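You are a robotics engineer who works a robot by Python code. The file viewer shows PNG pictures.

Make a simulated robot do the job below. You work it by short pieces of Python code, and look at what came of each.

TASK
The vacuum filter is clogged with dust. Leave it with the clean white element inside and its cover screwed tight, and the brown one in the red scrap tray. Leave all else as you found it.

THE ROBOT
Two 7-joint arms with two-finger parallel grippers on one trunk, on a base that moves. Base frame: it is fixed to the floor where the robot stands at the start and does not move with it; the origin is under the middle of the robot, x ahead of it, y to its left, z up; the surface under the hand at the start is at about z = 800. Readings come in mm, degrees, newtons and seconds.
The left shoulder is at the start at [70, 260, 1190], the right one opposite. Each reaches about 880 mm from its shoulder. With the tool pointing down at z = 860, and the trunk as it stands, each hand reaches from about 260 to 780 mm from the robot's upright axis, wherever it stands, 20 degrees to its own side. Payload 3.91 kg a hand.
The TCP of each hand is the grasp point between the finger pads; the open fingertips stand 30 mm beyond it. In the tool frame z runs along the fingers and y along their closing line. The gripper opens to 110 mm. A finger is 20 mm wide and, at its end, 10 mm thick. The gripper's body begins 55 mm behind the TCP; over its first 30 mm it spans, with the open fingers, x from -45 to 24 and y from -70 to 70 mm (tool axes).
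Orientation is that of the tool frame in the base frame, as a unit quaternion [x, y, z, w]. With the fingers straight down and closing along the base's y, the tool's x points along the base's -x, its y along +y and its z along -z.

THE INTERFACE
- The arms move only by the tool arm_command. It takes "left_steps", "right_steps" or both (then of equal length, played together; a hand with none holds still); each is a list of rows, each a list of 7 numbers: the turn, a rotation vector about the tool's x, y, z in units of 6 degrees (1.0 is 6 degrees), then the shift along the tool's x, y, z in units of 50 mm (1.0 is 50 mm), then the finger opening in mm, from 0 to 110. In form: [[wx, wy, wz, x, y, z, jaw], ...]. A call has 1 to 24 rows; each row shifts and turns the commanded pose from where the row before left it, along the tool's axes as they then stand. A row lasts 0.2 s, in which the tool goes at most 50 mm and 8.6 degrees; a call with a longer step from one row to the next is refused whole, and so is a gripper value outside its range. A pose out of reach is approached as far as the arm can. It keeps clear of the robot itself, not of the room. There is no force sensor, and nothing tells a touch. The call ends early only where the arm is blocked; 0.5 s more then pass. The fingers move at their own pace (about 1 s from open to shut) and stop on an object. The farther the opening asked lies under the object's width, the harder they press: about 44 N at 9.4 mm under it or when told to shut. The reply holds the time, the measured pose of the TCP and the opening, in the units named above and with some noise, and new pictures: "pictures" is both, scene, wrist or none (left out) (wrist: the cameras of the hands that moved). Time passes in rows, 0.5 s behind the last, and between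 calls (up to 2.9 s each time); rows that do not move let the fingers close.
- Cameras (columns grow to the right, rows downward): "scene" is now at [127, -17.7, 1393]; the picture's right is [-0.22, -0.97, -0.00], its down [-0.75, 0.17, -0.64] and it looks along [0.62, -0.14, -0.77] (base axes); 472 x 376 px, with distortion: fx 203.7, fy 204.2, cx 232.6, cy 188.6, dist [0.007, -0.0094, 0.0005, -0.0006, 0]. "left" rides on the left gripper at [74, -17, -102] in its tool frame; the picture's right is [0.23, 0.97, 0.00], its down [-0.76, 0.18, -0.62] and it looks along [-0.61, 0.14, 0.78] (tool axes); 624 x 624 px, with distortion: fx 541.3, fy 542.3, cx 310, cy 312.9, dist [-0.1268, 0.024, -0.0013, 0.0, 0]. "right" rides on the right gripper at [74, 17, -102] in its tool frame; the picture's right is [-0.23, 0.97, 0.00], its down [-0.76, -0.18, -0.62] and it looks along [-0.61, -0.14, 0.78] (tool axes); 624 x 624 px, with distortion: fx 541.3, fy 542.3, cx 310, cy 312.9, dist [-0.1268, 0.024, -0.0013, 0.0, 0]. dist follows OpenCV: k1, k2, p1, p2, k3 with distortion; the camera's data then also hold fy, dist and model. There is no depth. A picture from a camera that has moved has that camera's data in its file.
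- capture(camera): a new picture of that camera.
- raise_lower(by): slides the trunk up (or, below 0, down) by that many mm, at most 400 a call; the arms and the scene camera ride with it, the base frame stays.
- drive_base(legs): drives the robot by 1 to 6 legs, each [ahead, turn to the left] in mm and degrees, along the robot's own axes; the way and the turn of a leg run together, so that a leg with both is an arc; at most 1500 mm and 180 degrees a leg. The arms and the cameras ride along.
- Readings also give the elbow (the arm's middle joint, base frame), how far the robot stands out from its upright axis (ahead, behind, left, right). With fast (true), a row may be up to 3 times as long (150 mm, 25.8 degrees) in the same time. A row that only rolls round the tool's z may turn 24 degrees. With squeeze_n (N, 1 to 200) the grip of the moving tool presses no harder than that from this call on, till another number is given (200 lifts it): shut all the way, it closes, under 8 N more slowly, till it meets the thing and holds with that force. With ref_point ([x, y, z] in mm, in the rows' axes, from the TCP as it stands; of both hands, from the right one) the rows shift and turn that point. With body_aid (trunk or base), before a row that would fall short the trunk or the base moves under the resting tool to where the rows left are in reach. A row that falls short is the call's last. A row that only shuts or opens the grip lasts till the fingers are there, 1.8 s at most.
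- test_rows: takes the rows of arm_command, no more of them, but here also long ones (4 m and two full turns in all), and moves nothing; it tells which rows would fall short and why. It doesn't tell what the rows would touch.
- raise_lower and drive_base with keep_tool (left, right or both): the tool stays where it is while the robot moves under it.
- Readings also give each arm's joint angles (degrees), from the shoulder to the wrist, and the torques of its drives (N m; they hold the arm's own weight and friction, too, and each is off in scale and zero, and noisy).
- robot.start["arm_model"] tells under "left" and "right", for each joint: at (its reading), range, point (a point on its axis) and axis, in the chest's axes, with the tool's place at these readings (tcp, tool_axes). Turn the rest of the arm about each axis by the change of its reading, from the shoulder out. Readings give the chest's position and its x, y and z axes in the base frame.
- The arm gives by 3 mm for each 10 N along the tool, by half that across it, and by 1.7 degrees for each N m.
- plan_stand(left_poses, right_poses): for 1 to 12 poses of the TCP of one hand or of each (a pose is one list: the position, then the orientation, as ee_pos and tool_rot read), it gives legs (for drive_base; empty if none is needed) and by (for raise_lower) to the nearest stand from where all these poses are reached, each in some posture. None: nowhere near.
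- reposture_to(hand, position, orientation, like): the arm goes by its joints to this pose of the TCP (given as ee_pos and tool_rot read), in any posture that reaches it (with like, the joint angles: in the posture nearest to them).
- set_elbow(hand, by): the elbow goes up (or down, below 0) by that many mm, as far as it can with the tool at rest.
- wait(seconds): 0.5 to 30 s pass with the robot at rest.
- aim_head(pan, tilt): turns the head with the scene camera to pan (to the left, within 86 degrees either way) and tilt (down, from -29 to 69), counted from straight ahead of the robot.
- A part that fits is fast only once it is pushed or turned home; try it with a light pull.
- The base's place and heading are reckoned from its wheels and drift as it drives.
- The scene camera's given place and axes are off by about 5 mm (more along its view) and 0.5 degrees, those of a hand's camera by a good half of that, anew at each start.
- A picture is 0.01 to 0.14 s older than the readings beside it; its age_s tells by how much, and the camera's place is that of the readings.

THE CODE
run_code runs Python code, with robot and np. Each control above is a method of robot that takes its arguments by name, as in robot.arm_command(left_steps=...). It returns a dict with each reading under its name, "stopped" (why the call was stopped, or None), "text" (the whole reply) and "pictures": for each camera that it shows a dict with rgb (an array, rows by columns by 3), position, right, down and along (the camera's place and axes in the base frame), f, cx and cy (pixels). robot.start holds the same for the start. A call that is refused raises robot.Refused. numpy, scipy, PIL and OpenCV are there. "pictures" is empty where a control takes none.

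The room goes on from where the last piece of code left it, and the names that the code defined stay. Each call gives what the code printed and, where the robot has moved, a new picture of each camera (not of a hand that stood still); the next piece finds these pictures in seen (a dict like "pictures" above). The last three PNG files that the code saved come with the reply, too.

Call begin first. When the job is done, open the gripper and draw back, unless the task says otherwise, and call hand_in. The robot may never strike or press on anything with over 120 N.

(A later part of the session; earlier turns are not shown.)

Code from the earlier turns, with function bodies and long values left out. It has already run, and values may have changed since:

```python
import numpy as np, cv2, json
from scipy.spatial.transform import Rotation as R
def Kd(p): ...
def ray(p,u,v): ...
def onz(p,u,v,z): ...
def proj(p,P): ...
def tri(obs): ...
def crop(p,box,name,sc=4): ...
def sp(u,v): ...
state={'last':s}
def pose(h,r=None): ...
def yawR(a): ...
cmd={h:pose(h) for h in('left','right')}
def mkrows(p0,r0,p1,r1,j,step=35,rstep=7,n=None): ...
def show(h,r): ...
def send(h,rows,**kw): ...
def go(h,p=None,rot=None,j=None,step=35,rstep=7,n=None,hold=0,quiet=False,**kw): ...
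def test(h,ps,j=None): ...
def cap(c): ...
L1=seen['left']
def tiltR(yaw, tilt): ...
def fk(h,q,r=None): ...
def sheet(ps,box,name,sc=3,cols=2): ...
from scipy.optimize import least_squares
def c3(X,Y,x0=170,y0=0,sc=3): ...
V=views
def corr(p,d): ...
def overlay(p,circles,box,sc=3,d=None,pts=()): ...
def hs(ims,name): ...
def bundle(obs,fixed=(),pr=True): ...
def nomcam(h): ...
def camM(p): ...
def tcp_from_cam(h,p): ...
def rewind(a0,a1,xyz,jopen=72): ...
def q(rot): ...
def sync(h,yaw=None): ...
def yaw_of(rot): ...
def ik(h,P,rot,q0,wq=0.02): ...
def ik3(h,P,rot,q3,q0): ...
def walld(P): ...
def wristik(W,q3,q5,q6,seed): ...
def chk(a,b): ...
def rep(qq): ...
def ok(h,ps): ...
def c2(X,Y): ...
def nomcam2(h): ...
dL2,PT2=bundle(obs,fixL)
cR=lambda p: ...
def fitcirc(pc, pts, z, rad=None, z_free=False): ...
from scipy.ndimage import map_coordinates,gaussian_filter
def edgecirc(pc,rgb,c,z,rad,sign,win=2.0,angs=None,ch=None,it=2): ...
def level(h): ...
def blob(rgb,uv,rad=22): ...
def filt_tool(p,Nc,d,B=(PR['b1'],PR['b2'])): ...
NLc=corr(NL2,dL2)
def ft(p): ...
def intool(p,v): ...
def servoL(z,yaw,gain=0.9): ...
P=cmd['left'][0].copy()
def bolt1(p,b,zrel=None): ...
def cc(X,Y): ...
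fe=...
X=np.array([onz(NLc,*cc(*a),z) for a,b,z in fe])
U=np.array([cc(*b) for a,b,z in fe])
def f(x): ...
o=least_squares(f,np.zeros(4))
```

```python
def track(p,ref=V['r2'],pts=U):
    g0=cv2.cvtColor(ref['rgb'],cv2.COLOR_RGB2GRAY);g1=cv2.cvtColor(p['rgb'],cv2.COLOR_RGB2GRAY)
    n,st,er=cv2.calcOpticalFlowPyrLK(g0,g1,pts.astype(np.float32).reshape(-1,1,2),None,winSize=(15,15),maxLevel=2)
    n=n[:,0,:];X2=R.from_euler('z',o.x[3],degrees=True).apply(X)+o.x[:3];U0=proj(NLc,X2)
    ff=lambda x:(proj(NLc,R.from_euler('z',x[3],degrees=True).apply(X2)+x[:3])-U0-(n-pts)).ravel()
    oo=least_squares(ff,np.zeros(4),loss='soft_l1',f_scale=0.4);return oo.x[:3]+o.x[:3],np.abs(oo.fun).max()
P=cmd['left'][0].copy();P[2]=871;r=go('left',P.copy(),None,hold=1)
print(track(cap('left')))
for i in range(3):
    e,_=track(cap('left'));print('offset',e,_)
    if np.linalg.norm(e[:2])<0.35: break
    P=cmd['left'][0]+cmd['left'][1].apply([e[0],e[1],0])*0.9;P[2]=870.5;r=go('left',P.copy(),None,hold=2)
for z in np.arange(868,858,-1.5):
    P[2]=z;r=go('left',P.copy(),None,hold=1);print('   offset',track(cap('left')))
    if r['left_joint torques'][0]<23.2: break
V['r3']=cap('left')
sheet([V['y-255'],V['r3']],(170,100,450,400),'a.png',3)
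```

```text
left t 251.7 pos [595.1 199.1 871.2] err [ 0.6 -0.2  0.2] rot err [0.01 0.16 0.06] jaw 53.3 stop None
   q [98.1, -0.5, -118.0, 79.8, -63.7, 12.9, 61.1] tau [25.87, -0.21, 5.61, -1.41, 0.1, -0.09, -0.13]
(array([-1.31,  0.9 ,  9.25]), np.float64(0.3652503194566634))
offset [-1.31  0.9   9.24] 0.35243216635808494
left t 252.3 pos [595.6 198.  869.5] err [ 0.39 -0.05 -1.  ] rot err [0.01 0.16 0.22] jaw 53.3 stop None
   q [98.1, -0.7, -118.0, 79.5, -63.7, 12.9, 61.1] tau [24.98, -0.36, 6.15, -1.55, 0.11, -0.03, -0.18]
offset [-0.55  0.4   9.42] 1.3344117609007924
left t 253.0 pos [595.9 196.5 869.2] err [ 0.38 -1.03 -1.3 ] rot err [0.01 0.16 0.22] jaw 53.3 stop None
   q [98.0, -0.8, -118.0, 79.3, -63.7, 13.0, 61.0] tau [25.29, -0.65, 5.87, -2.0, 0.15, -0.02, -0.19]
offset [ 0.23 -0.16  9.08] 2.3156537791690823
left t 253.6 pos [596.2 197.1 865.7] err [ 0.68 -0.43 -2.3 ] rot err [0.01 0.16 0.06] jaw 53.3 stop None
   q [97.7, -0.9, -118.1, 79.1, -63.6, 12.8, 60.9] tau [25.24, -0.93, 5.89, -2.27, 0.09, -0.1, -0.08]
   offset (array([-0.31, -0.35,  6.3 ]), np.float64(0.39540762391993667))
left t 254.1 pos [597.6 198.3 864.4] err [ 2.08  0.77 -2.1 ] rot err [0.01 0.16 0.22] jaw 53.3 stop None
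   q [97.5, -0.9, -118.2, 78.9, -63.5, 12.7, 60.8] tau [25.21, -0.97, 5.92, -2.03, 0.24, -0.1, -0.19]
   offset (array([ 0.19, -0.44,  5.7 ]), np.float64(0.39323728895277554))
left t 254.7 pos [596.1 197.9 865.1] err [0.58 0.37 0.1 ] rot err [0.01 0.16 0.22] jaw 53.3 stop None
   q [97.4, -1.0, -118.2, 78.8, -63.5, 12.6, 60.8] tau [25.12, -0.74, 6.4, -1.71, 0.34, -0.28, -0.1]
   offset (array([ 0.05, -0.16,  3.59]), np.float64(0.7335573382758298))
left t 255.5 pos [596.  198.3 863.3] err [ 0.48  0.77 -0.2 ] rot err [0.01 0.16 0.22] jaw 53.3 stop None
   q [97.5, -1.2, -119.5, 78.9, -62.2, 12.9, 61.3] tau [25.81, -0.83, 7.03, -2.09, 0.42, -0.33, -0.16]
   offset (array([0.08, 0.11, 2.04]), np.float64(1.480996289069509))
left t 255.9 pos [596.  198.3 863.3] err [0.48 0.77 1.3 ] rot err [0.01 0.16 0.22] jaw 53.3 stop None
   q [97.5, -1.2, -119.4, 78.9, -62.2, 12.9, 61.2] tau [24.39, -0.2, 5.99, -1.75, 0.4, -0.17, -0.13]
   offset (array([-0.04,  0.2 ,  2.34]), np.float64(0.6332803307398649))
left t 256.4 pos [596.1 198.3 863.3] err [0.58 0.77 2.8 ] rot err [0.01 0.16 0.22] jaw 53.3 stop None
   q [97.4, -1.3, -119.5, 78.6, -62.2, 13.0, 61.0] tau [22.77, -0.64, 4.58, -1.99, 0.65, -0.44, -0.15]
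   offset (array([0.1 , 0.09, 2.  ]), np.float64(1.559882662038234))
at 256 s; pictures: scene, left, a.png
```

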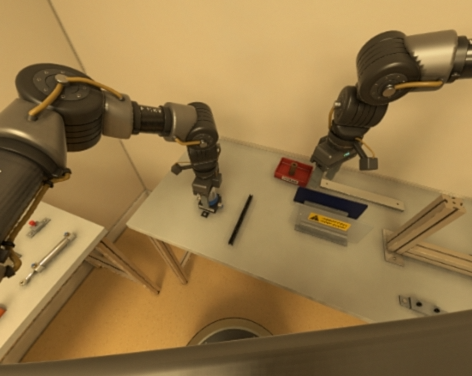

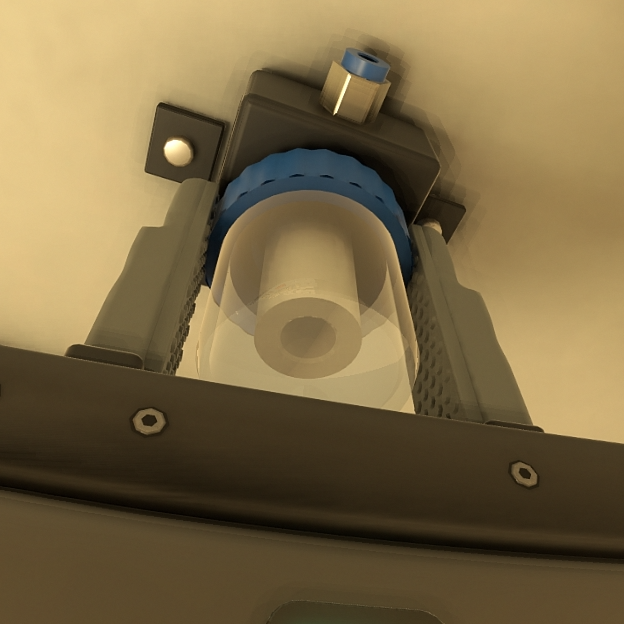

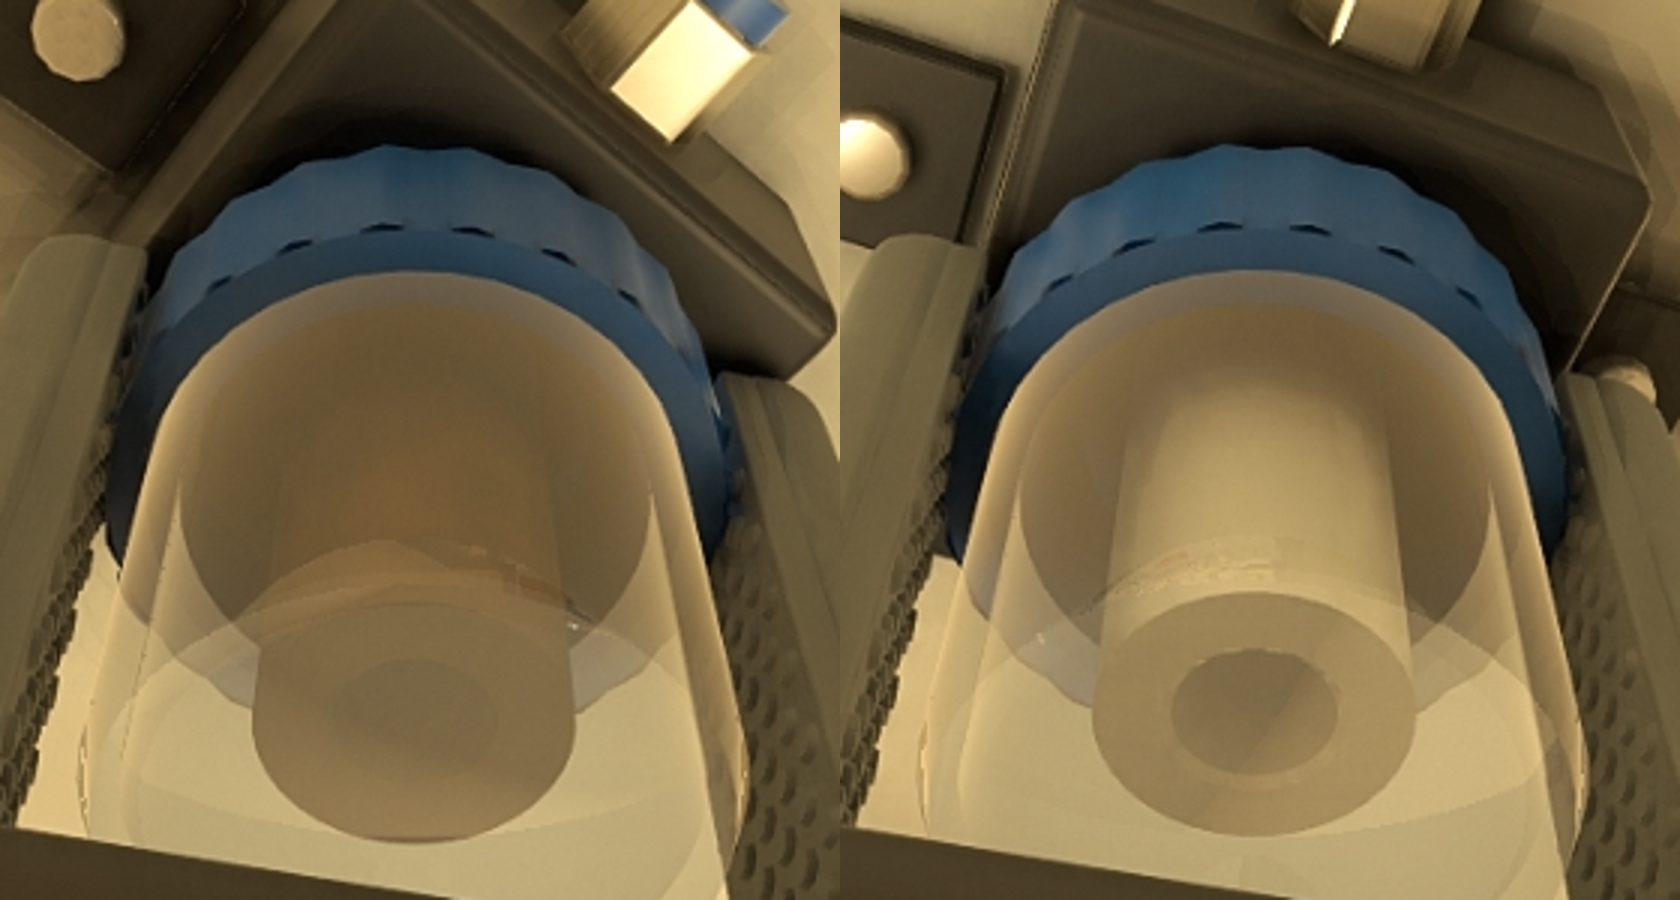

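```python
A=cmd['left'][0].copy()+[0.3,0.4,0]
for a in(-125,-170,-215,-260,-305,-315):
    A[2]=860.5+(a+95)/360*2
    r=go('left',A.copy(),yawR(a),rstep=7.5,hold=1)
V['s1']=cap('left')
A[2]=866.5;r=go('left',A.copy(),None,hold=2)
V['s1p']=cap('left')
A[2]=862.3;r=go('left',A.copy(),None,hold=1)
sheet([V['j0'],V['s1'],V['s1p']],(170,60,450,400),'a.png',2,3)
```

```text
left t 257.8 pos [596.4 198.2 863.1] err [0.58 0.27 2.77] rot err [0.05 0.15 0.03] jaw 53.3 stop None
   q [99.7, -2.4, -124.1, 79.9, -57.4, 15.4, 33.5] tau [22.47, -0.51, 3.89, -1.8, 0.08, -0.06, -0.22]
left t 259.6 pos [596.5 197.1 861. ] err [ 0.68 -0.83  0.92] rot err [0.1  0.12 0.44] jaw 53.3 stop None
   q [102.1, -3.4, -127.5, 81.0, -53.7, 17.5, -8.8] tau [22.53, -0.06, 2.67, -2.18, 0.0, -0.18, -0.19]
left t 261.1 pos [596.4 196.6 860.8] err [ 0.58 -1.33  0.97] rot err [ 0.07 -0.14 -0.17] jaw 53.3 stop None
   q [101.9, -3.5, -127.7, 81.2, -53.4, 17.2, -54.1] tau [23.45, 1.52, 3.11, -2.16, -0.44, -0.33, -0.24]
left t 263.0 pos [596.  195.4 862.1] err [ 0.18 -2.53  2.52] rot err [-0.15 -0.18  0.07] jaw 53.3 stop None
   q [101.0, -3.1, -126.3, 80.7, -54.8, 16.4, -99.8] tau [24.31, 0.86, 3.49, -2.91, -0.32, -0.51, -0.21]
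left t 264.8 pos [595.8 196.9 861.2] err [-0.02 -1.03  1.87] rot err [-0.1  -0.05  0.18] jaw 53.3 stop None
   q [101.8, -3.7, -128.7, 81.2, -52.2, 17.4, -143.4] tau [24.01, 0.58, 2.81, -2.77, -0.42, -0.67, -0.22]
left t 265.5 pos [595.8 196.9 861.1] err [-0.02 -1.03  1.82] rot err [-0.11 -0.04 -0.18] jaw 53.3 stop None
   q [102.7, -4.3, -130.6, 81.6, -50.0, 18.3, -152.6] tau [24.31, 0.93, 3.08, -3.07, -0.32, -0.68, -0.18]
left t 266.1 pos [595.8 197.  861.1] err [-0.02 -0.93 -5.4 ] rot err [-0.26  0.02 -0.33] jaw 53.3 stop None
   q [102.9, -4.3, -130.5, 81.9, -50.0, 18.2, -152.6] tau [32.04, 2.4, 5.67, -5.28, -0.6, -0.94, -0.09]
left t 266.6 pos [595.8 197.  861.1] err [-0.02 -0.93 -1.2 ] rot err [-0.26  0.02 -0.33] jaw 53.3 stop None
   q [102.8, -4.4, -130.6, 81.6, -50.0, 18.4, -152.7] tau [28.51, 1.26, 5.09, -4.89, -0.16, -0.72, -0.21]
at 267 s; pictures: scene, left, a.png
```

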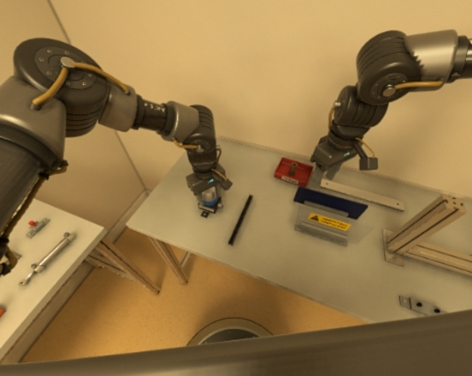

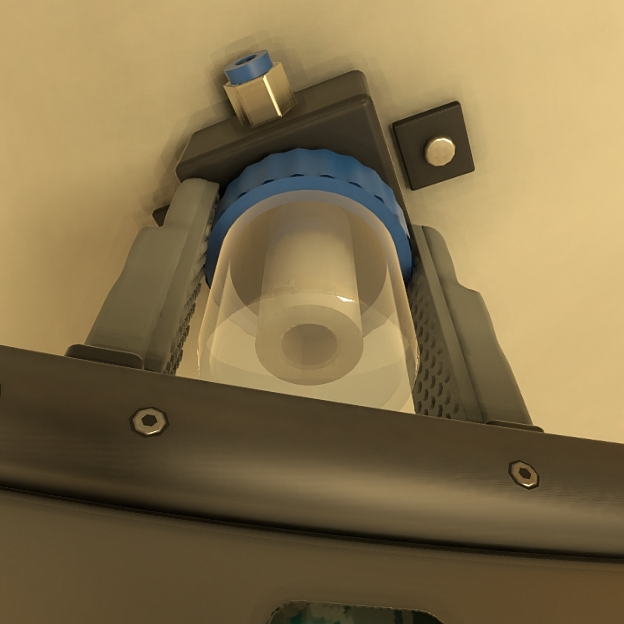

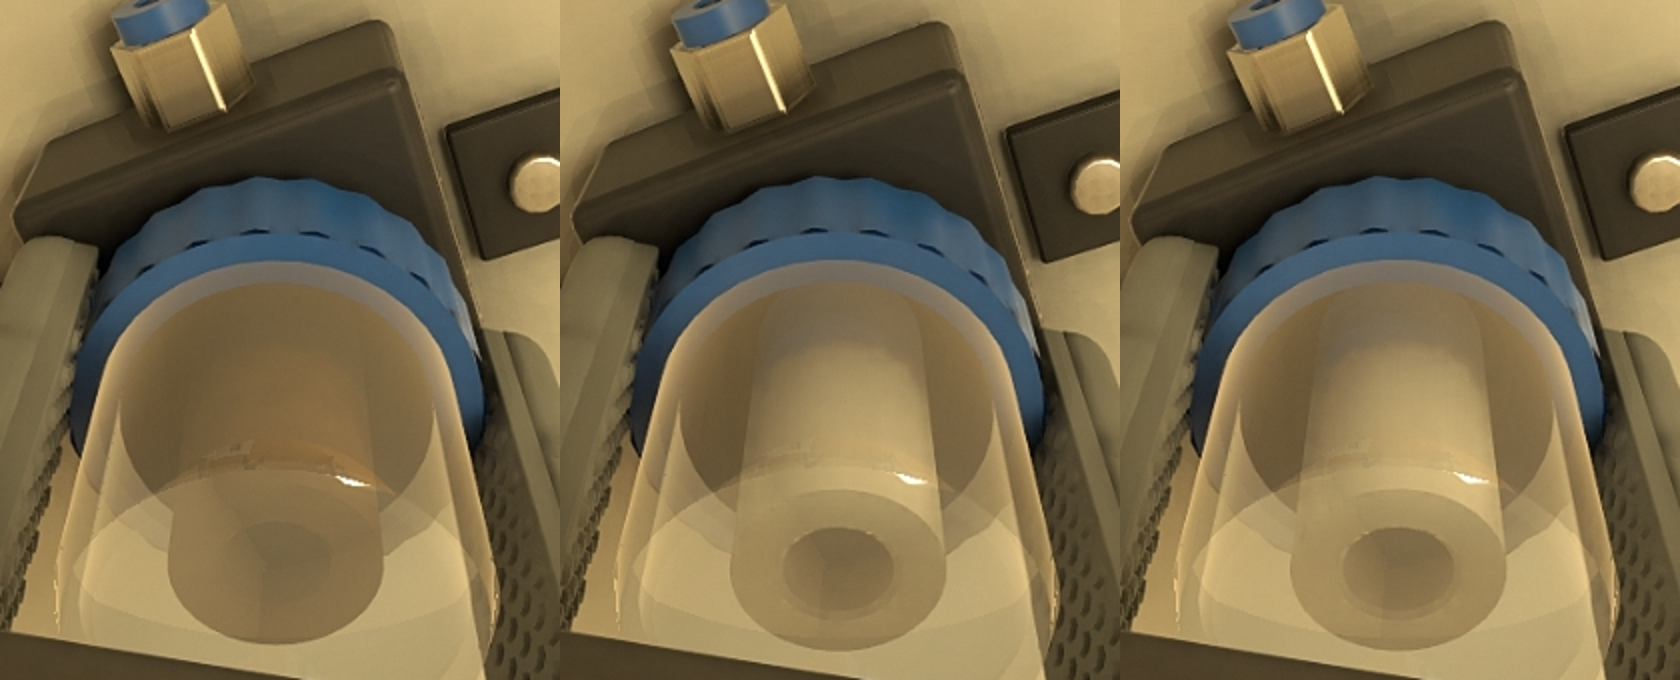

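```python
def stroke(zg,tag,a_list,a0=10):
    go('left',None,None,j=72,hold=2,quiet=True)
    cur=yaw_of(cmd['left'][1]);cur=cur-360 if cur>a0 else cur
    A=np.array([595.6,196.8,zg]);go('left',A.copy(),None,quiet=True)
    for a in np.linspace(cur,a0,4)[1:]: go('left',None,yawR(a),rstep=20,quiet=True)
    go('left',None,None,hold=1)
    r=go('left',None,None,j=0,hold=2,squeeze_n=200);V[tag+'0']=cap('left');zc=zg;ks=[tag+'0']
    for a in a_list:
        A[2]=zc-0.7+(a-a0)/360*2
        r=go('left',A.copy(),yawR(a),rstep=7.5,hold=1);V[tag+str(a)]=cap('left');ks.append(tag+str(a))
        if abs(r['left_joint torques'][6]+0.17)>0.25 or r['stopped']: print('torque up');break
    return ks
ks=stroke(866,'k',[-35,-80,-125,-170,-215,-260,-290,-315])
sheet([V[k] for k in (ks[0],ks[len(ks)//2],ks[-1])],(170,60,450,400),'a.png',2,3)
```

```text
left t 273.7 pos [596.7 196.9 867.6] err [1.1 0.1 1.6] rot err [ 0.12 -0.1   0.1 ] jaw 72.2 stop None
   q [90.3, 1.0, -106.0, 75.4, -74.7, 4.1, 159.5] tau [25.88, -1.5, 6.46, -0.47, 0.21, 0.08, -0.25]
left t 275.1 pos [596.5 197.3 867.2] err [0.9 0.5 1.2] rot err [ 0.24 -0.09  0.1 ] jaw 52.8 stop None
   q [90.3, 1.0, -106.0, 75.2, -74.7, 4.1, 159.4] tau [25.65, -1.71, 6.95, -0.64, 0.3, -0.03, -0.17]
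left t 277.0 pos [595.1 196.2 866.4] err [-0.5  -0.6   1.35] rot err [ 0.04 -0.25 -0.17] jaw 52.8 stop None
   q [95.1, -0.6, -116.6, 77.9, -64.8, 10.2, 119.1] tau [25.43, -0.41, 4.6, -1.17, -0.42, -0.02, -0.23]
left t 278.9 pos [595.3 196.5 865.7] err [-0.3 -0.3  0.9] rot err [-0.13 -0.34  0.14] jaw 52.8 stop None
   q [99.5, -2.5, -124.6, 80.3, -56.5, 14.8, 79.1] tau [25.58, 1.44, 4.42, -2.35, -0.44, -0.31, -0.32]
left t 280.7 pos [594.8 196.7 865.4] err [-0.8  -0.1   0.85] rot err [-0.36 -0.06 -0.08] jaw 52.8 stop None
   q [100.5, -3.2, -127.2, 80.6, -53.7, 16.2, 35.2] tau [25.44, 0.67, 3.6, -3.48, -0.52, -0.59, -0.27]
left t 282.5 pos [595.  196.6 865.7] err [-0.6 -0.2  1.4] rot err [-0.25  0.21 -0.02] jaw 52.8 stop None
   q [101.0, -3.5, -127.9, 80.8, -53.0, 16.9, -9.3] tau [25.94, 0.14, 4.81, -3.78, -0.15, -0.53, -0.26]
left t 284.1 pos [595.1 197.1 865.4] err [-0.5   0.3   1.35] rot err [-0.18  0.18 -0.38] jaw 52.8 stop None
   q [100.0, -3.1, -126.5, 80.2, -54.8, 16.0, -55.6] tau [28.06, 0.14, 5.29, -3.73, 0.39, -0.64, -0.22]
left t 285.9 pos [595.7 198.1 865.6] err [0.1 1.3 1.8] rot err [ 0.15  0.18 -0.02] jaw 52.8 stop None
   q [100.6, -3.8, -128.4, 80.3, -52.9, 16.6, -99.4] tau [26.84, -1.56, 6.69, -2.67, 0.86, -0.15, -0.16]
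left t 287.2 pos [596.1 198.  865.4] err [0.5  1.2  1.77] rot err [ 0.16 -0.03 -0.2 ] jaw 52.8 stop None
   q [99.7, -3.5, -127.2, 79.7, -54.3, 16.0, -130.5] tau [27.35, -0.46, 7.72, -2.7, 1.17, -0.13, -0.25]
left t 289.1 pos [596.3 197.7 866.1] err [0.7  0.9  2.61] rot err [0.11 0.04 0.03] jaw 52.8 stop None
   q [102.0, -5.0, -131.8, 81.0, -49.0, 18.0, -152.1] tau [27.03, 1.17, 5.56, -3.0, 0.42, 0.01, -0.1]
at 289 s; pictures: scene, left, a.png
```

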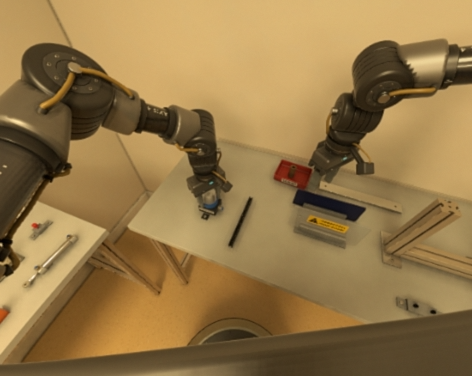

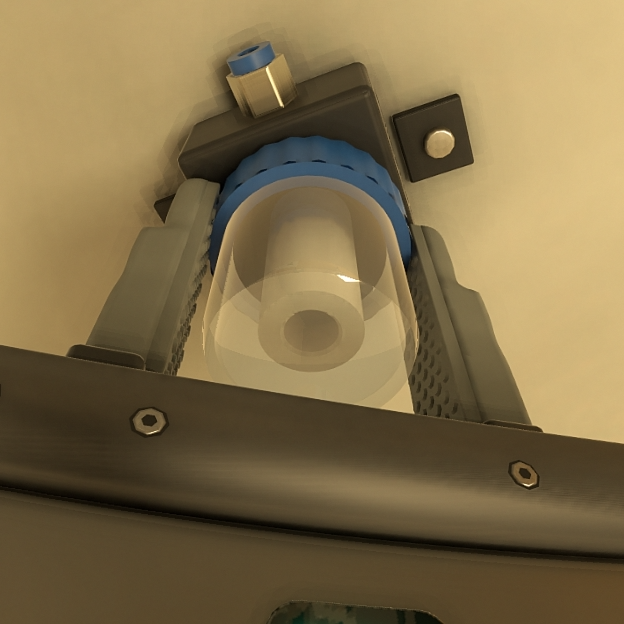

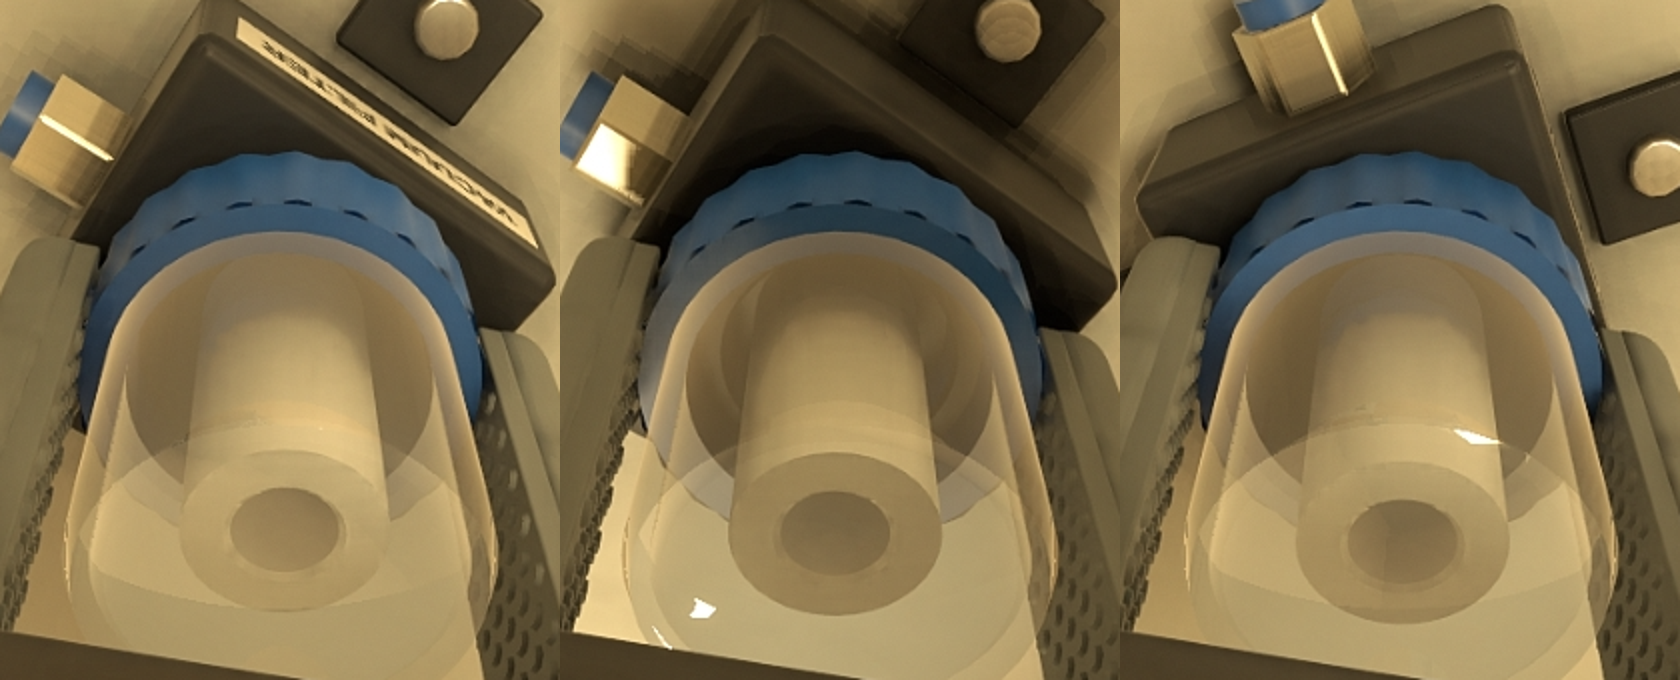

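```python
ks=stroke(863.5,'l',[-35,-80,-125,-170,-215,-260,-290,-315])
sheet([V[k] for k in (ks[0],ks[len(ks)//2],ks[-1])],(170,60,450,400),'a.png',2,3)
```

```text
left t 297.2 pos [595.6 196.8 865. ] err [0.  0.  1.5] rot err [ 0.13 -0.22 -0.24] jaw 71.7 stop None
   q [89.9, 0.6, -108.2, 75.0, -72.4, 4.3, 159.6] tau [25.48, -1.98, 6.81, -0.96, 0.23, -0.08, -0.2]
left t 298.5 pos [595.8 196.9 864.9] err [0.2 0.1 1.4] rot err [ 0.25 -0.21 -0.24] jaw 52.1 stop None
   q [89.9, 0.6, -108.2, 74.9, -72.4, 4.4, 159.5] tau [26.99, -1.46, 7.09, -0.87, 0.23, -0.16, -0.21]
left t 300.3 pos [595.6 196.4 864.7] err [ 0.   -0.4   2.15] rot err [-0.07 -0.22  0.2 ] jaw 52.1 stop None
   q [92.9, -0.2, -114.2, 76.7, -66.8, 8.1, 117.8] tau [27.66, 0.3, 5.27, -1.3, -0.22, -0.21, -0.14]
left t 302.0 pos [594.6 196.  866.1] err [-1.  -0.8  3.8] rot err [-0.24 -0.1   0.23] jaw 52.1 stop None
   q [98.2, -2.2, -123.6, 79.6, -57.5, 13.8, 78.3] tau [27.5, 0.46, 5.38, -2.72, -0.34, -0.21, -0.28]
left t 303.7 pos [594.1 196.1 865.9] err [-1.5  -0.7   3.85] rot err [-0.3  -0.16 -0.23] jaw 52.1 stop None
   q [100.1, -3.4, -127.8, 80.4, -53.1, 16.1, 35.2] tau [29.13, 0.99, 4.97, -4.16, -0.36, -0.64, -0.16]
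left t 305.4 pos [595.1 196.9 863.8] err [-0.5  0.1  2. ] rot err [-0.25  0.21 -0.02] jaw 52.1 stop None
   q [99.0, -3.1, -126.4, 79.6, -54.8, 15.2, -10.7] tau [29.76, 0.03, 6.02, -3.55, 0.08, -0.63, -0.22]
left t 307.0 pos [594.8 196.4 862.6] err [-0.8  -0.4   1.05] rot err [ 0.1   0.33 -0.17] jaw 52.1 stop None
   q [100.8, -3.8, -128.6, 80.5, -52.5, 16.8, -54.3] tau [29.76, 0.52, 5.85, -4.03, 0.18, -0.91, -0.3]
left t 308.8 pos [595.3 196.6 862.3] err [-0.3 -0.2  1. ] rot err [0.15 0.18 0.07] jaw 52.1 stop None
   q [100.0, -3.5, -127.3, 80.1, -54.1, 16.0, -100.0] tau [28.51, 0.34, 7.51, -3.69, 0.6, -0.69, -0.18]
left t 310.3 pos [595.6 199.  863.8] err [0.   2.2  2.67] rot err [0.19 0.13 0.05] jaw 52.1 stop None
   q [99.3, -3.5, -126.9, 79.6, -54.6, 15.5, -130.5] tau [29.53, -0.17, 8.37, -2.99, 1.13, -0.27, -0.16]
left t 311.4 pos [595.8 198.8 863.6] err [0.2  2.   2.61] rot err [0.21 0.09 0.13] jaw 52.1 stop None
   q [101.6, -5.0, -131.6, 80.7, -49.4, 17.7, -152.4] tau [29.68, 0.04, 7.05, -4.24, 0.54, -0.2, -0.21]
at 311 s; pictures: scene, a.png
```

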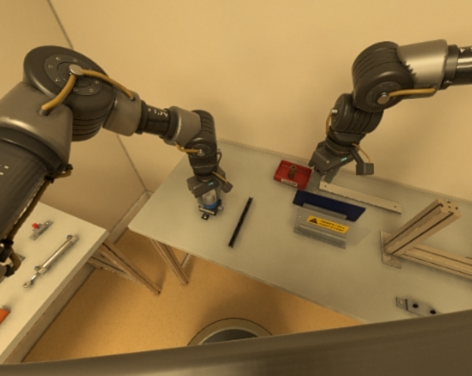

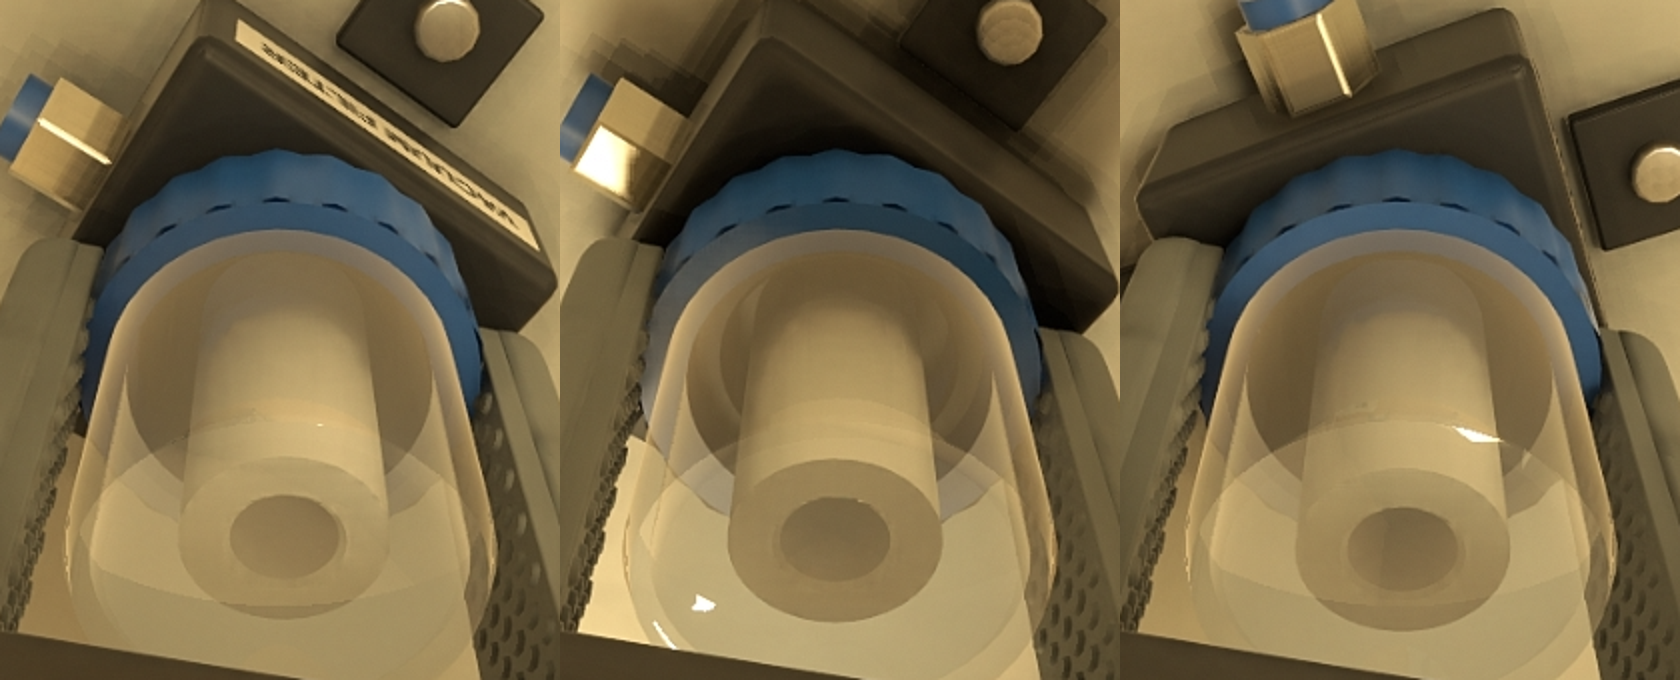

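```python
ks=stroke(861.3,'m',[-35,-80,-110,-135,-150,-160,-170,-180,-188,-196,-204,-212,-220,-228,-236,-244,-252,-260])
sheet([V[k] for k in (ks[0],ks[-2],ks[-1])],(170,60,450,400),'a.png',2,3);print(ks)
```

```text
left t 318.9 pos [596.6 198.  866.6] err [1.  1.2 5.3] rot err [-0.23 -0.02 -0.02] jaw 71.8 stop None
   q [89.9, 1.1, -107.1, 75.3, -73.1, 4.1, 159.5] tau [26.52, -1.29, 6.49, -0.58, 0.15, -0.03, -0.22]
left t 320.1 pos [596.1 198.  866.5] err [0.5 1.2 5.2] rot err [-0.23 -0.02 -0.02] jaw 52.4 stop None
   q [89.9, 1.2, -107.1, 75.4, -73.1, 4.1, 159.5] tau [25.75, -1.78, 6.68, -0.44, 0.26, -0.11, -0.25]
left t 321.9 pos [596.2 198.  866.3] err [0.6  1.2  5.95] rot err [-0.11  0.03  0.31] jaw 52.4 stop None
   q [93.6, -0.2, -114.8, 77.1, -66.3, 9.0, 118.3] tau [25.73, -2.13, 6.24, -1.46, 0.31, 0.03, -0.22]
left t 323.6 pos [595.4 196.7 865.8] err [-0.2 -0.1  5.7] rot err [-0.1   0.24 -0.02] jaw 52.4 stop None
   q [98.3, -2.5, -124.3, 79.2, -57.0, 14.6, 78.0] tau [24.93, -1.37, 5.47, -1.6, 0.33, -0.16, -0.22]
left t 324.9 pos [595.4 196.6 865.7] err [-0.2  -0.2   5.77] rot err [ 0.19  0.13 -0.2 ] jaw 52.4 stop None
   q [99.9, -3.5, -127.1, 79.9, -54.4, 16.1, 49.7] tau [25.25, -0.55, 5.23, -1.4, 0.39, -0.17, -0.17]
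left t 326.2 pos [595.4 196.5 865.5] err [-0.2  -0.3   5.71] rot err [0.21 0.09 0.03] jaw 52.2 stop None
   q [100.2, -4.1, -128.7, 79.9, -52.6, 16.5, 25.7] tau [25.23, 0.61, 5.84, -1.93, 0.61, -0.08, -0.25]
left t 327.1 pos [595.4 196.5 865.4] err [-0.2  -0.3   5.69] rot err [0.08 0.14 0.02] jaw 52.2 stop None
   q [100.8, -3.9, -128.3, 80.4, -53.0, 16.8, 10.7] tau [26.17, -1.34, 4.68, -2.27, 0.07, 0.04, -0.16]
left t 327.9 pos [595.5 196.5 865.4] err [-0.1  -0.3   5.74] rot err [ 0.21  0.15 -0.08] jaw 52.2 stop None
   q [99.1, -3.4, -126.6, 79.4, -54.9, 15.4, -0.8] tau [26.2, 0.89, 5.78, -2.33, 0.53, -0.09, -0.18]
left t 329.1 pos [595.5 196.5 865.4] err [-0.1 -0.3  5.8] rot err [ 0.22  0.13 -0.02] jaw 52.2 stop None
   q [100.0, -4.0, -128.3, 79.8, -53.1, 16.3, -9.7] tau [26.31, 0.59, 5.85, -3.01, 0.2, -0.26, -0.13]
left t 330.0 pos [595.5 196.5 865.3] err [-0.1  -0.3   5.76] rot err [0.23 0.11 0.46] jaw 52.2 stop None
   q [100.2, -3.7, -127.6, 80.0, -53.8, 16.2, -19.4] tau [27.03, -0.3, 5.13, -2.62, 0.24, -0.33, -0.33]
left t 330.9 pos [595.4 196.5 865.3] err [-0.2 -0.3  5.8] rot err [0.01 0.11 0.2 ] jaw 52.2 stop None
   q [100.2, -3.5, -127.2, 80.3, -54.1, 16.0, -27.5] tau [28.14, 0.11, 6.26, -3.3, 0.11, -0.11, -0.33]
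left t 331.6 pos [594.9 197.3 865.5] err [-0.7   0.5   6.04] rot err [0.24 0.08 0.6 ] jaw 52.2 stop None
   q [100.3, -3.6, -127.2, 80.2, -54.1, 16.0, -35.2] tau [27.15, -0.61, 5.77, -2.75, 0.29, -0.31, -0.43]
torque up
['m0', 'm-35', 'm-80', 'm-110', 'm-135', 'm-150', 'm-160', 'm-170', 'm-180', 'm-188', 'm-196']
at 332 s; pictures: scene, left, a.png
```

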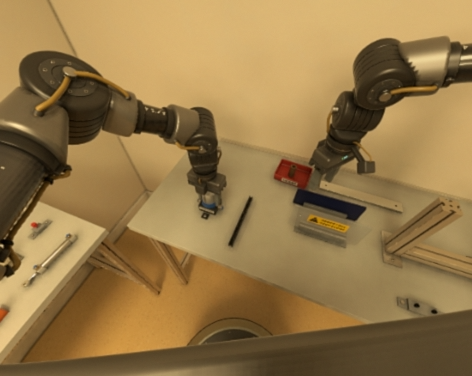

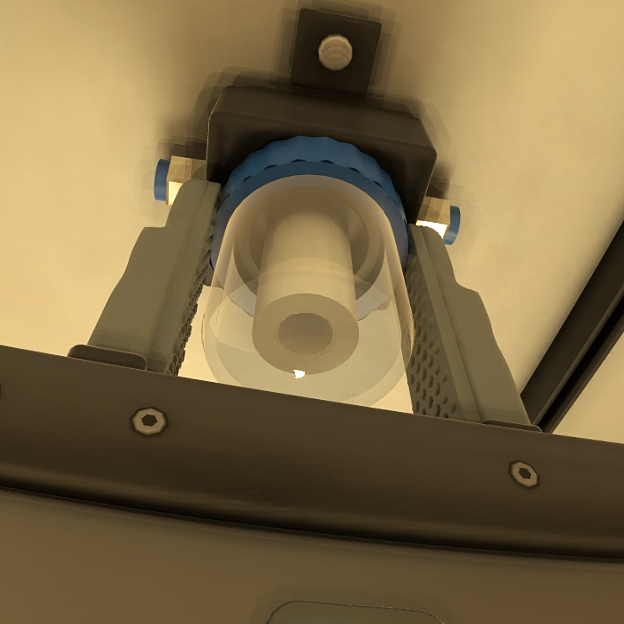

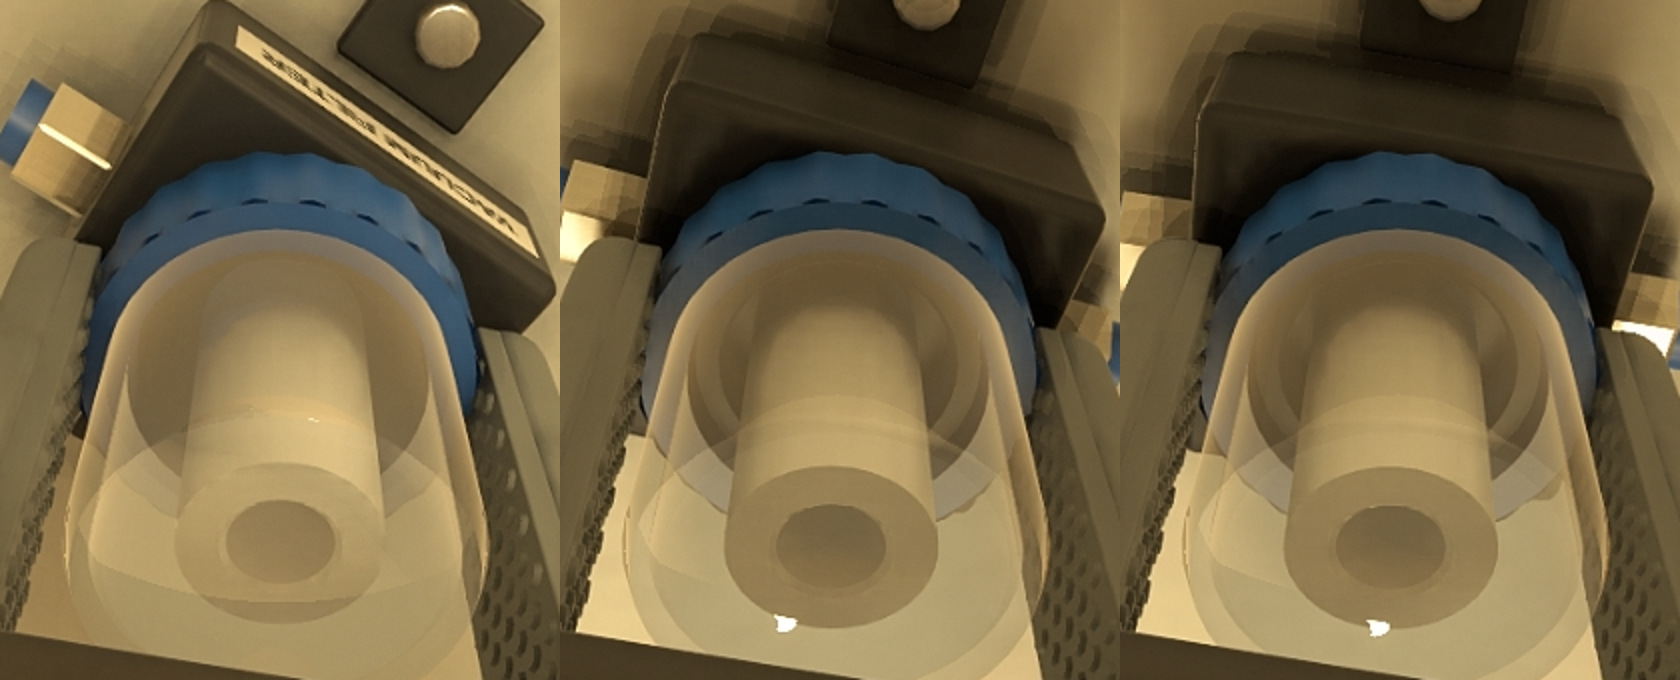

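```python
def notch(p):
    # angular phase of the knurl notches in the tool frame
    g=p['rgb'].astype(float)[:,:,2];a=np.radians(np.arange(-45,45,0.25))
    best=None
    for z in np.arange(12,22,0.5):
        uv=proj(NLc,np.c_[27*np.cos(a),27*np.sin(a),np.full(len(a),z)]);I=map_coordinates(g,[uv[:,1],uv[:,0]],order=1);I=I-gaussian_filter(I,40)
        c=(I*np.exp(-1j*24*a)).sum()
        if best is None or abs(c)>abs(best): best=c
    return round(float(np.degrees(np.angle(best))/24),2)
print([notch(V[k]) for k in ks])
for a in range(-199,-240,-3):
    r=go('left',None,yawR(a),hold=2,quiet=True);p=cap('left');V['n%d'%a]=p
    e=np.degrees((pose('left')[1]*cmd['left'][1].inv()).as_rotvec())
    print(a,'tau7',r['left_joint torques'][6],'yaw err',e[2].round(2),'jaw',r['left_grip_width'],'z',r['left_ee_pos'][2],'notch',notch(p),r['stopped'])
    if r['left_joint torques'][6]<-1.15 or r['stopped']: break
```

```text
[-3.03, -3.38, -3.41, -3.44, -3.41, -3.43, -3.46, -3.52, -3.53, -3.63, -3.6]
-199 tau7 -0.38 yaw err 0.58 jaw 52.2 z 865.5 notch -3.56 None
-202 tau7 -1.09 yaw err 2.19 jaw 52.2 z 865.5 notch -3.59 None
-205 tau7 -1.52 yaw err 2.51 jaw 52.8 z 864.1 notch -0.94 None
at 334 s; pictures: scene, left
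```

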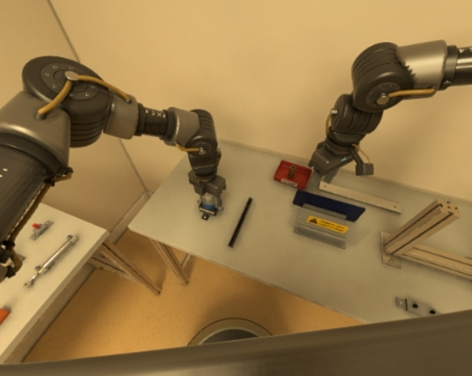

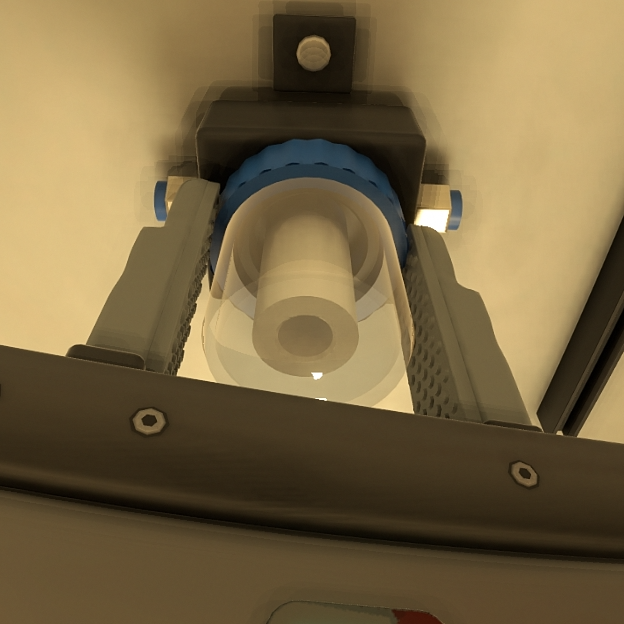

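```python
r=go('left',None,None,j=80,hold=2)
P=cmd['left'][0].copy();P[2]=890;r=go('left',P.copy(),None,step=12)
sync('left')
r=go('left',[600,197.5,936],yawR(-180),j=110,step=20)
r=go('left',None,yawR(-90),rstep=20,hold=1);V['z90']=cap('left')
r=go('left',None,yawR(0),rstep=20,hold=1);V['z0']=cap('left')
r=go('left',[520,181.5,1000],yawR(0),step=25,hold=2);V['z1']=cap('left')
sheet([V['a0'],V['z0']],(170,0,440,270),'a.png',3)
sheet([L1,V['z1']],(210,100,410,330),'b.png',4)
```

```text
left t 335.9 pos [595.5 196.5 865.3] err [-0.1  -0.3   5.84] rot err [-0.16 -0.2  -0.07] jaw 79.7 stop None
   q [99.6, -3.3, -127.2, 80.1, -53.9, 15.3, -45.0] tau [24.78, -0.79, 5.12, -2.6, 0.24, 0.07, -0.22]
left t 336.8 pos [594.7 196.  894.8] err [-0.9 -0.8  4.8] rot err [-0.16 -0.2  -0.07] jaw 79.7 stop None
   q [102.7, -2.5, -125.4, 82.1, -55.6, 17.1, -44.4] tau [24.4, -0.3, 5.18, -2.46, 0.12, -0.01, -0.26]
left t 338.1 pos [600.4 199.  936. ] err [0.4 1.5 0. ] rot err [ 0.23  0.11 -0.  ] jaw 109.9 stop None
   q [104.6, -1.1, -119.1, 81.0, -63.3, 18.8, -22.4] tau [24.37, -0.46, 5.92, -2.7, 0.17, 0.03, -0.21]
left t 339.6 pos [600.1 199.2 936.3] err [0.1 1.7 0.3] rot err [0.   0.   0.16] jaw 109.9 stop None
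   q [99.6, 0.8, -109.9, 78.8, -72.4, 13.3, 63.1] tau [25.23, -0.04, 6.46, -1.22, 0.07, -0.1, -0.23]
left t 341.0 pos [600.9 197.5 936.7] err [0.9 0.  0.7] rot err [0.   0.23 0.34] jaw 109.9 stop None
   q [99.5, 0.8, -109.3, 78.5, -73.3, 13.2, 153.0] tau [25.57, 0.12, 6.85, -1.14, 0.11, 0.06, -0.15]
left t 342.6 pos [521.1 181.7 999.2] err [ 1.1  0.2 -0.8] rot err [0.   0.11 0.11] jaw 109.9 stop None
   q [110.4, 5.4, -105.8, 103.1, -72.1, 16.8, 172.3] tau [22.85, 0.02, 6.74, -2.12, 0.02, 0.13, -0.22]
at 343 s; pictures: scene, left, a.png, b.png
```

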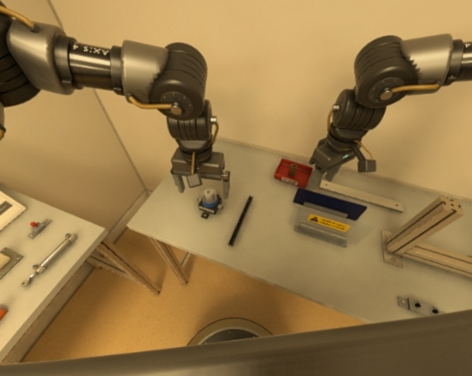

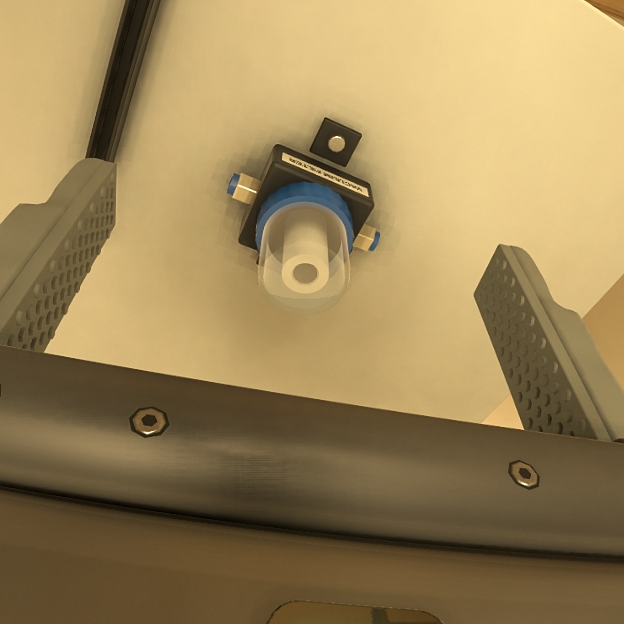

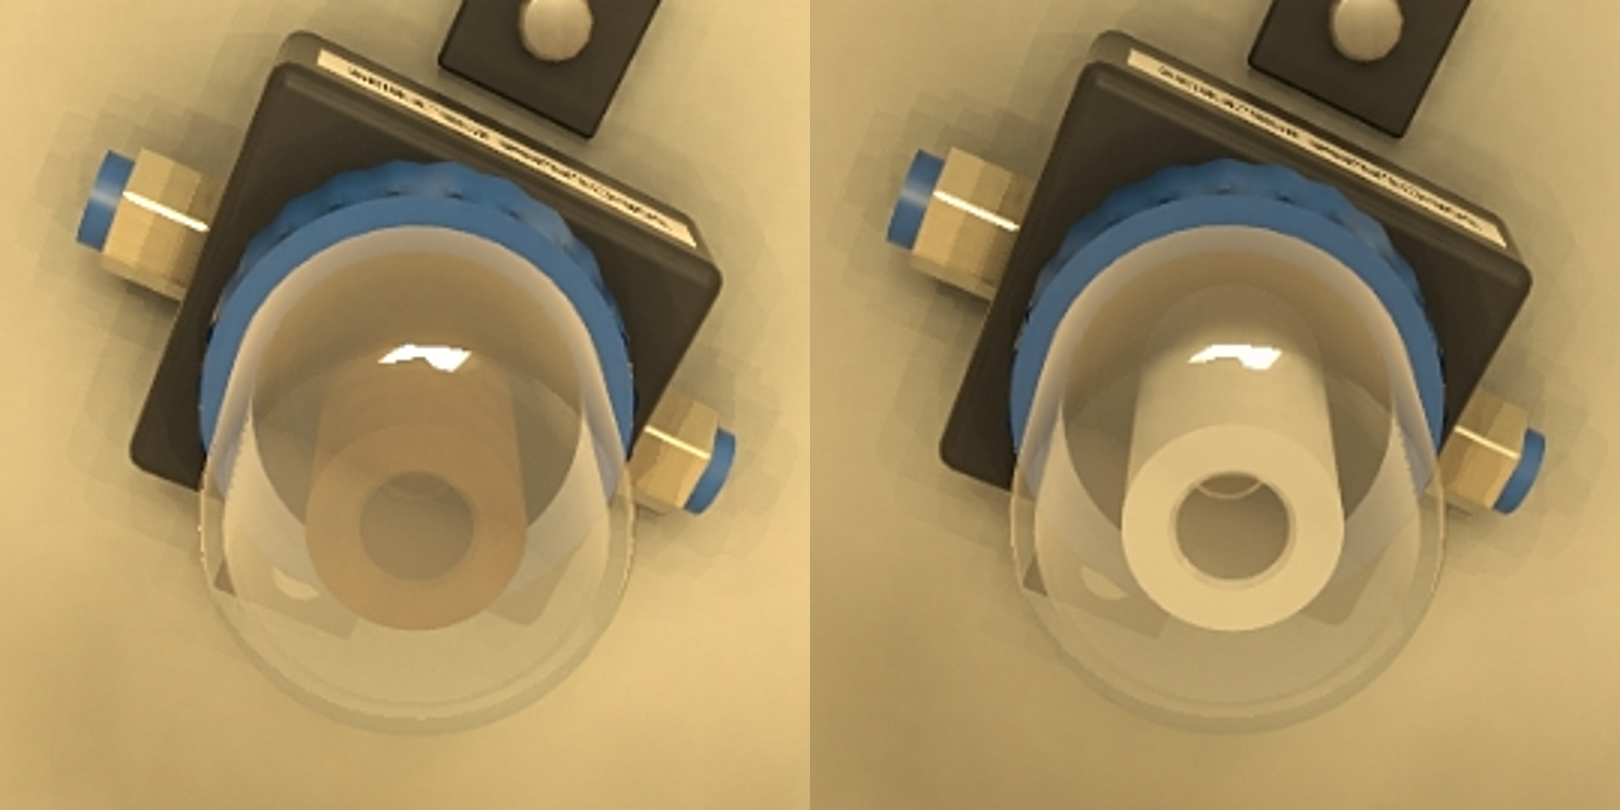

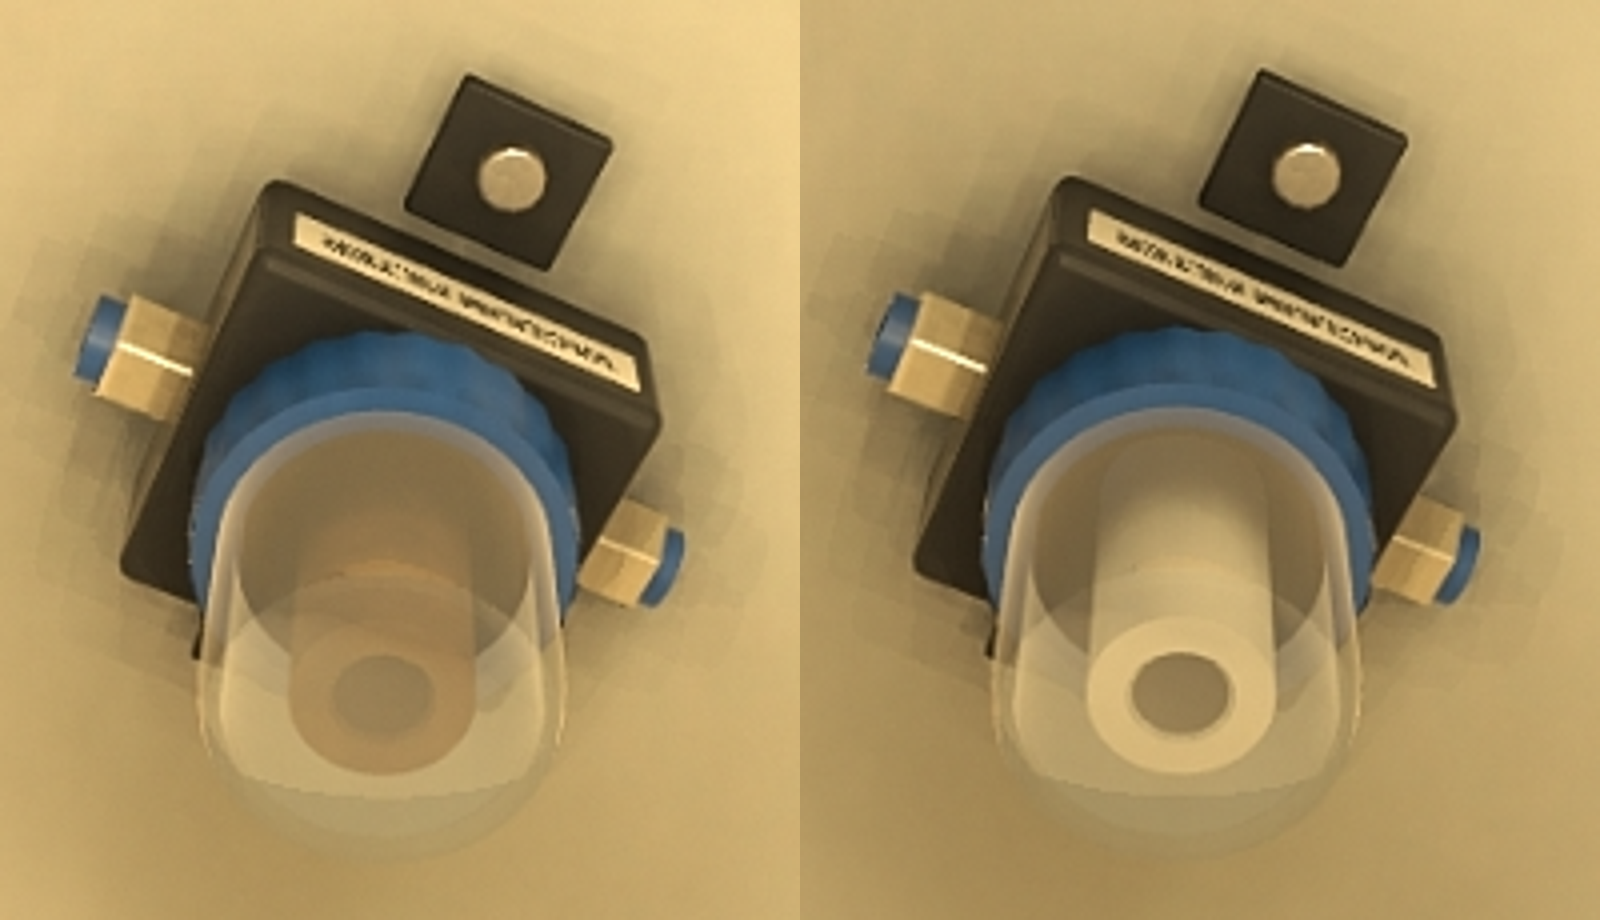

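```python
sync('right');r=go('right',None,None,j=110,hold=1)
r=robot.raise_lower(by=120);state['last']=r
r=robot.aim_head(pan=-27,tilt=55);state['last']=r;p=r['pictures']['scene']
crop(p,(60,90,440,320),'a.png',4)
print(r['left_ee_pos'],r['right_ee_pos'],r['left_grip_width'],r['right_grip_width'])
```

```text
right t 343.8 pos [ 610.  -129.4  999.9] err [ 0.2 -0.1 -0.4] rot err [0. 0. 0.] jaw 109.9 stop None
   q [118.7, 39.0, -120.9, 116.8, -69.4, 14.3, 139.9] tau [19.96, -3.47, 7.22, -3.61, -0.26, -0.15, 0.05]
[520.2, 182.0, 1118.0] [610.6, -129.4, 1120.6] 109.9 109.9
at 347 s; pictures: scene, right, left, a.png
```

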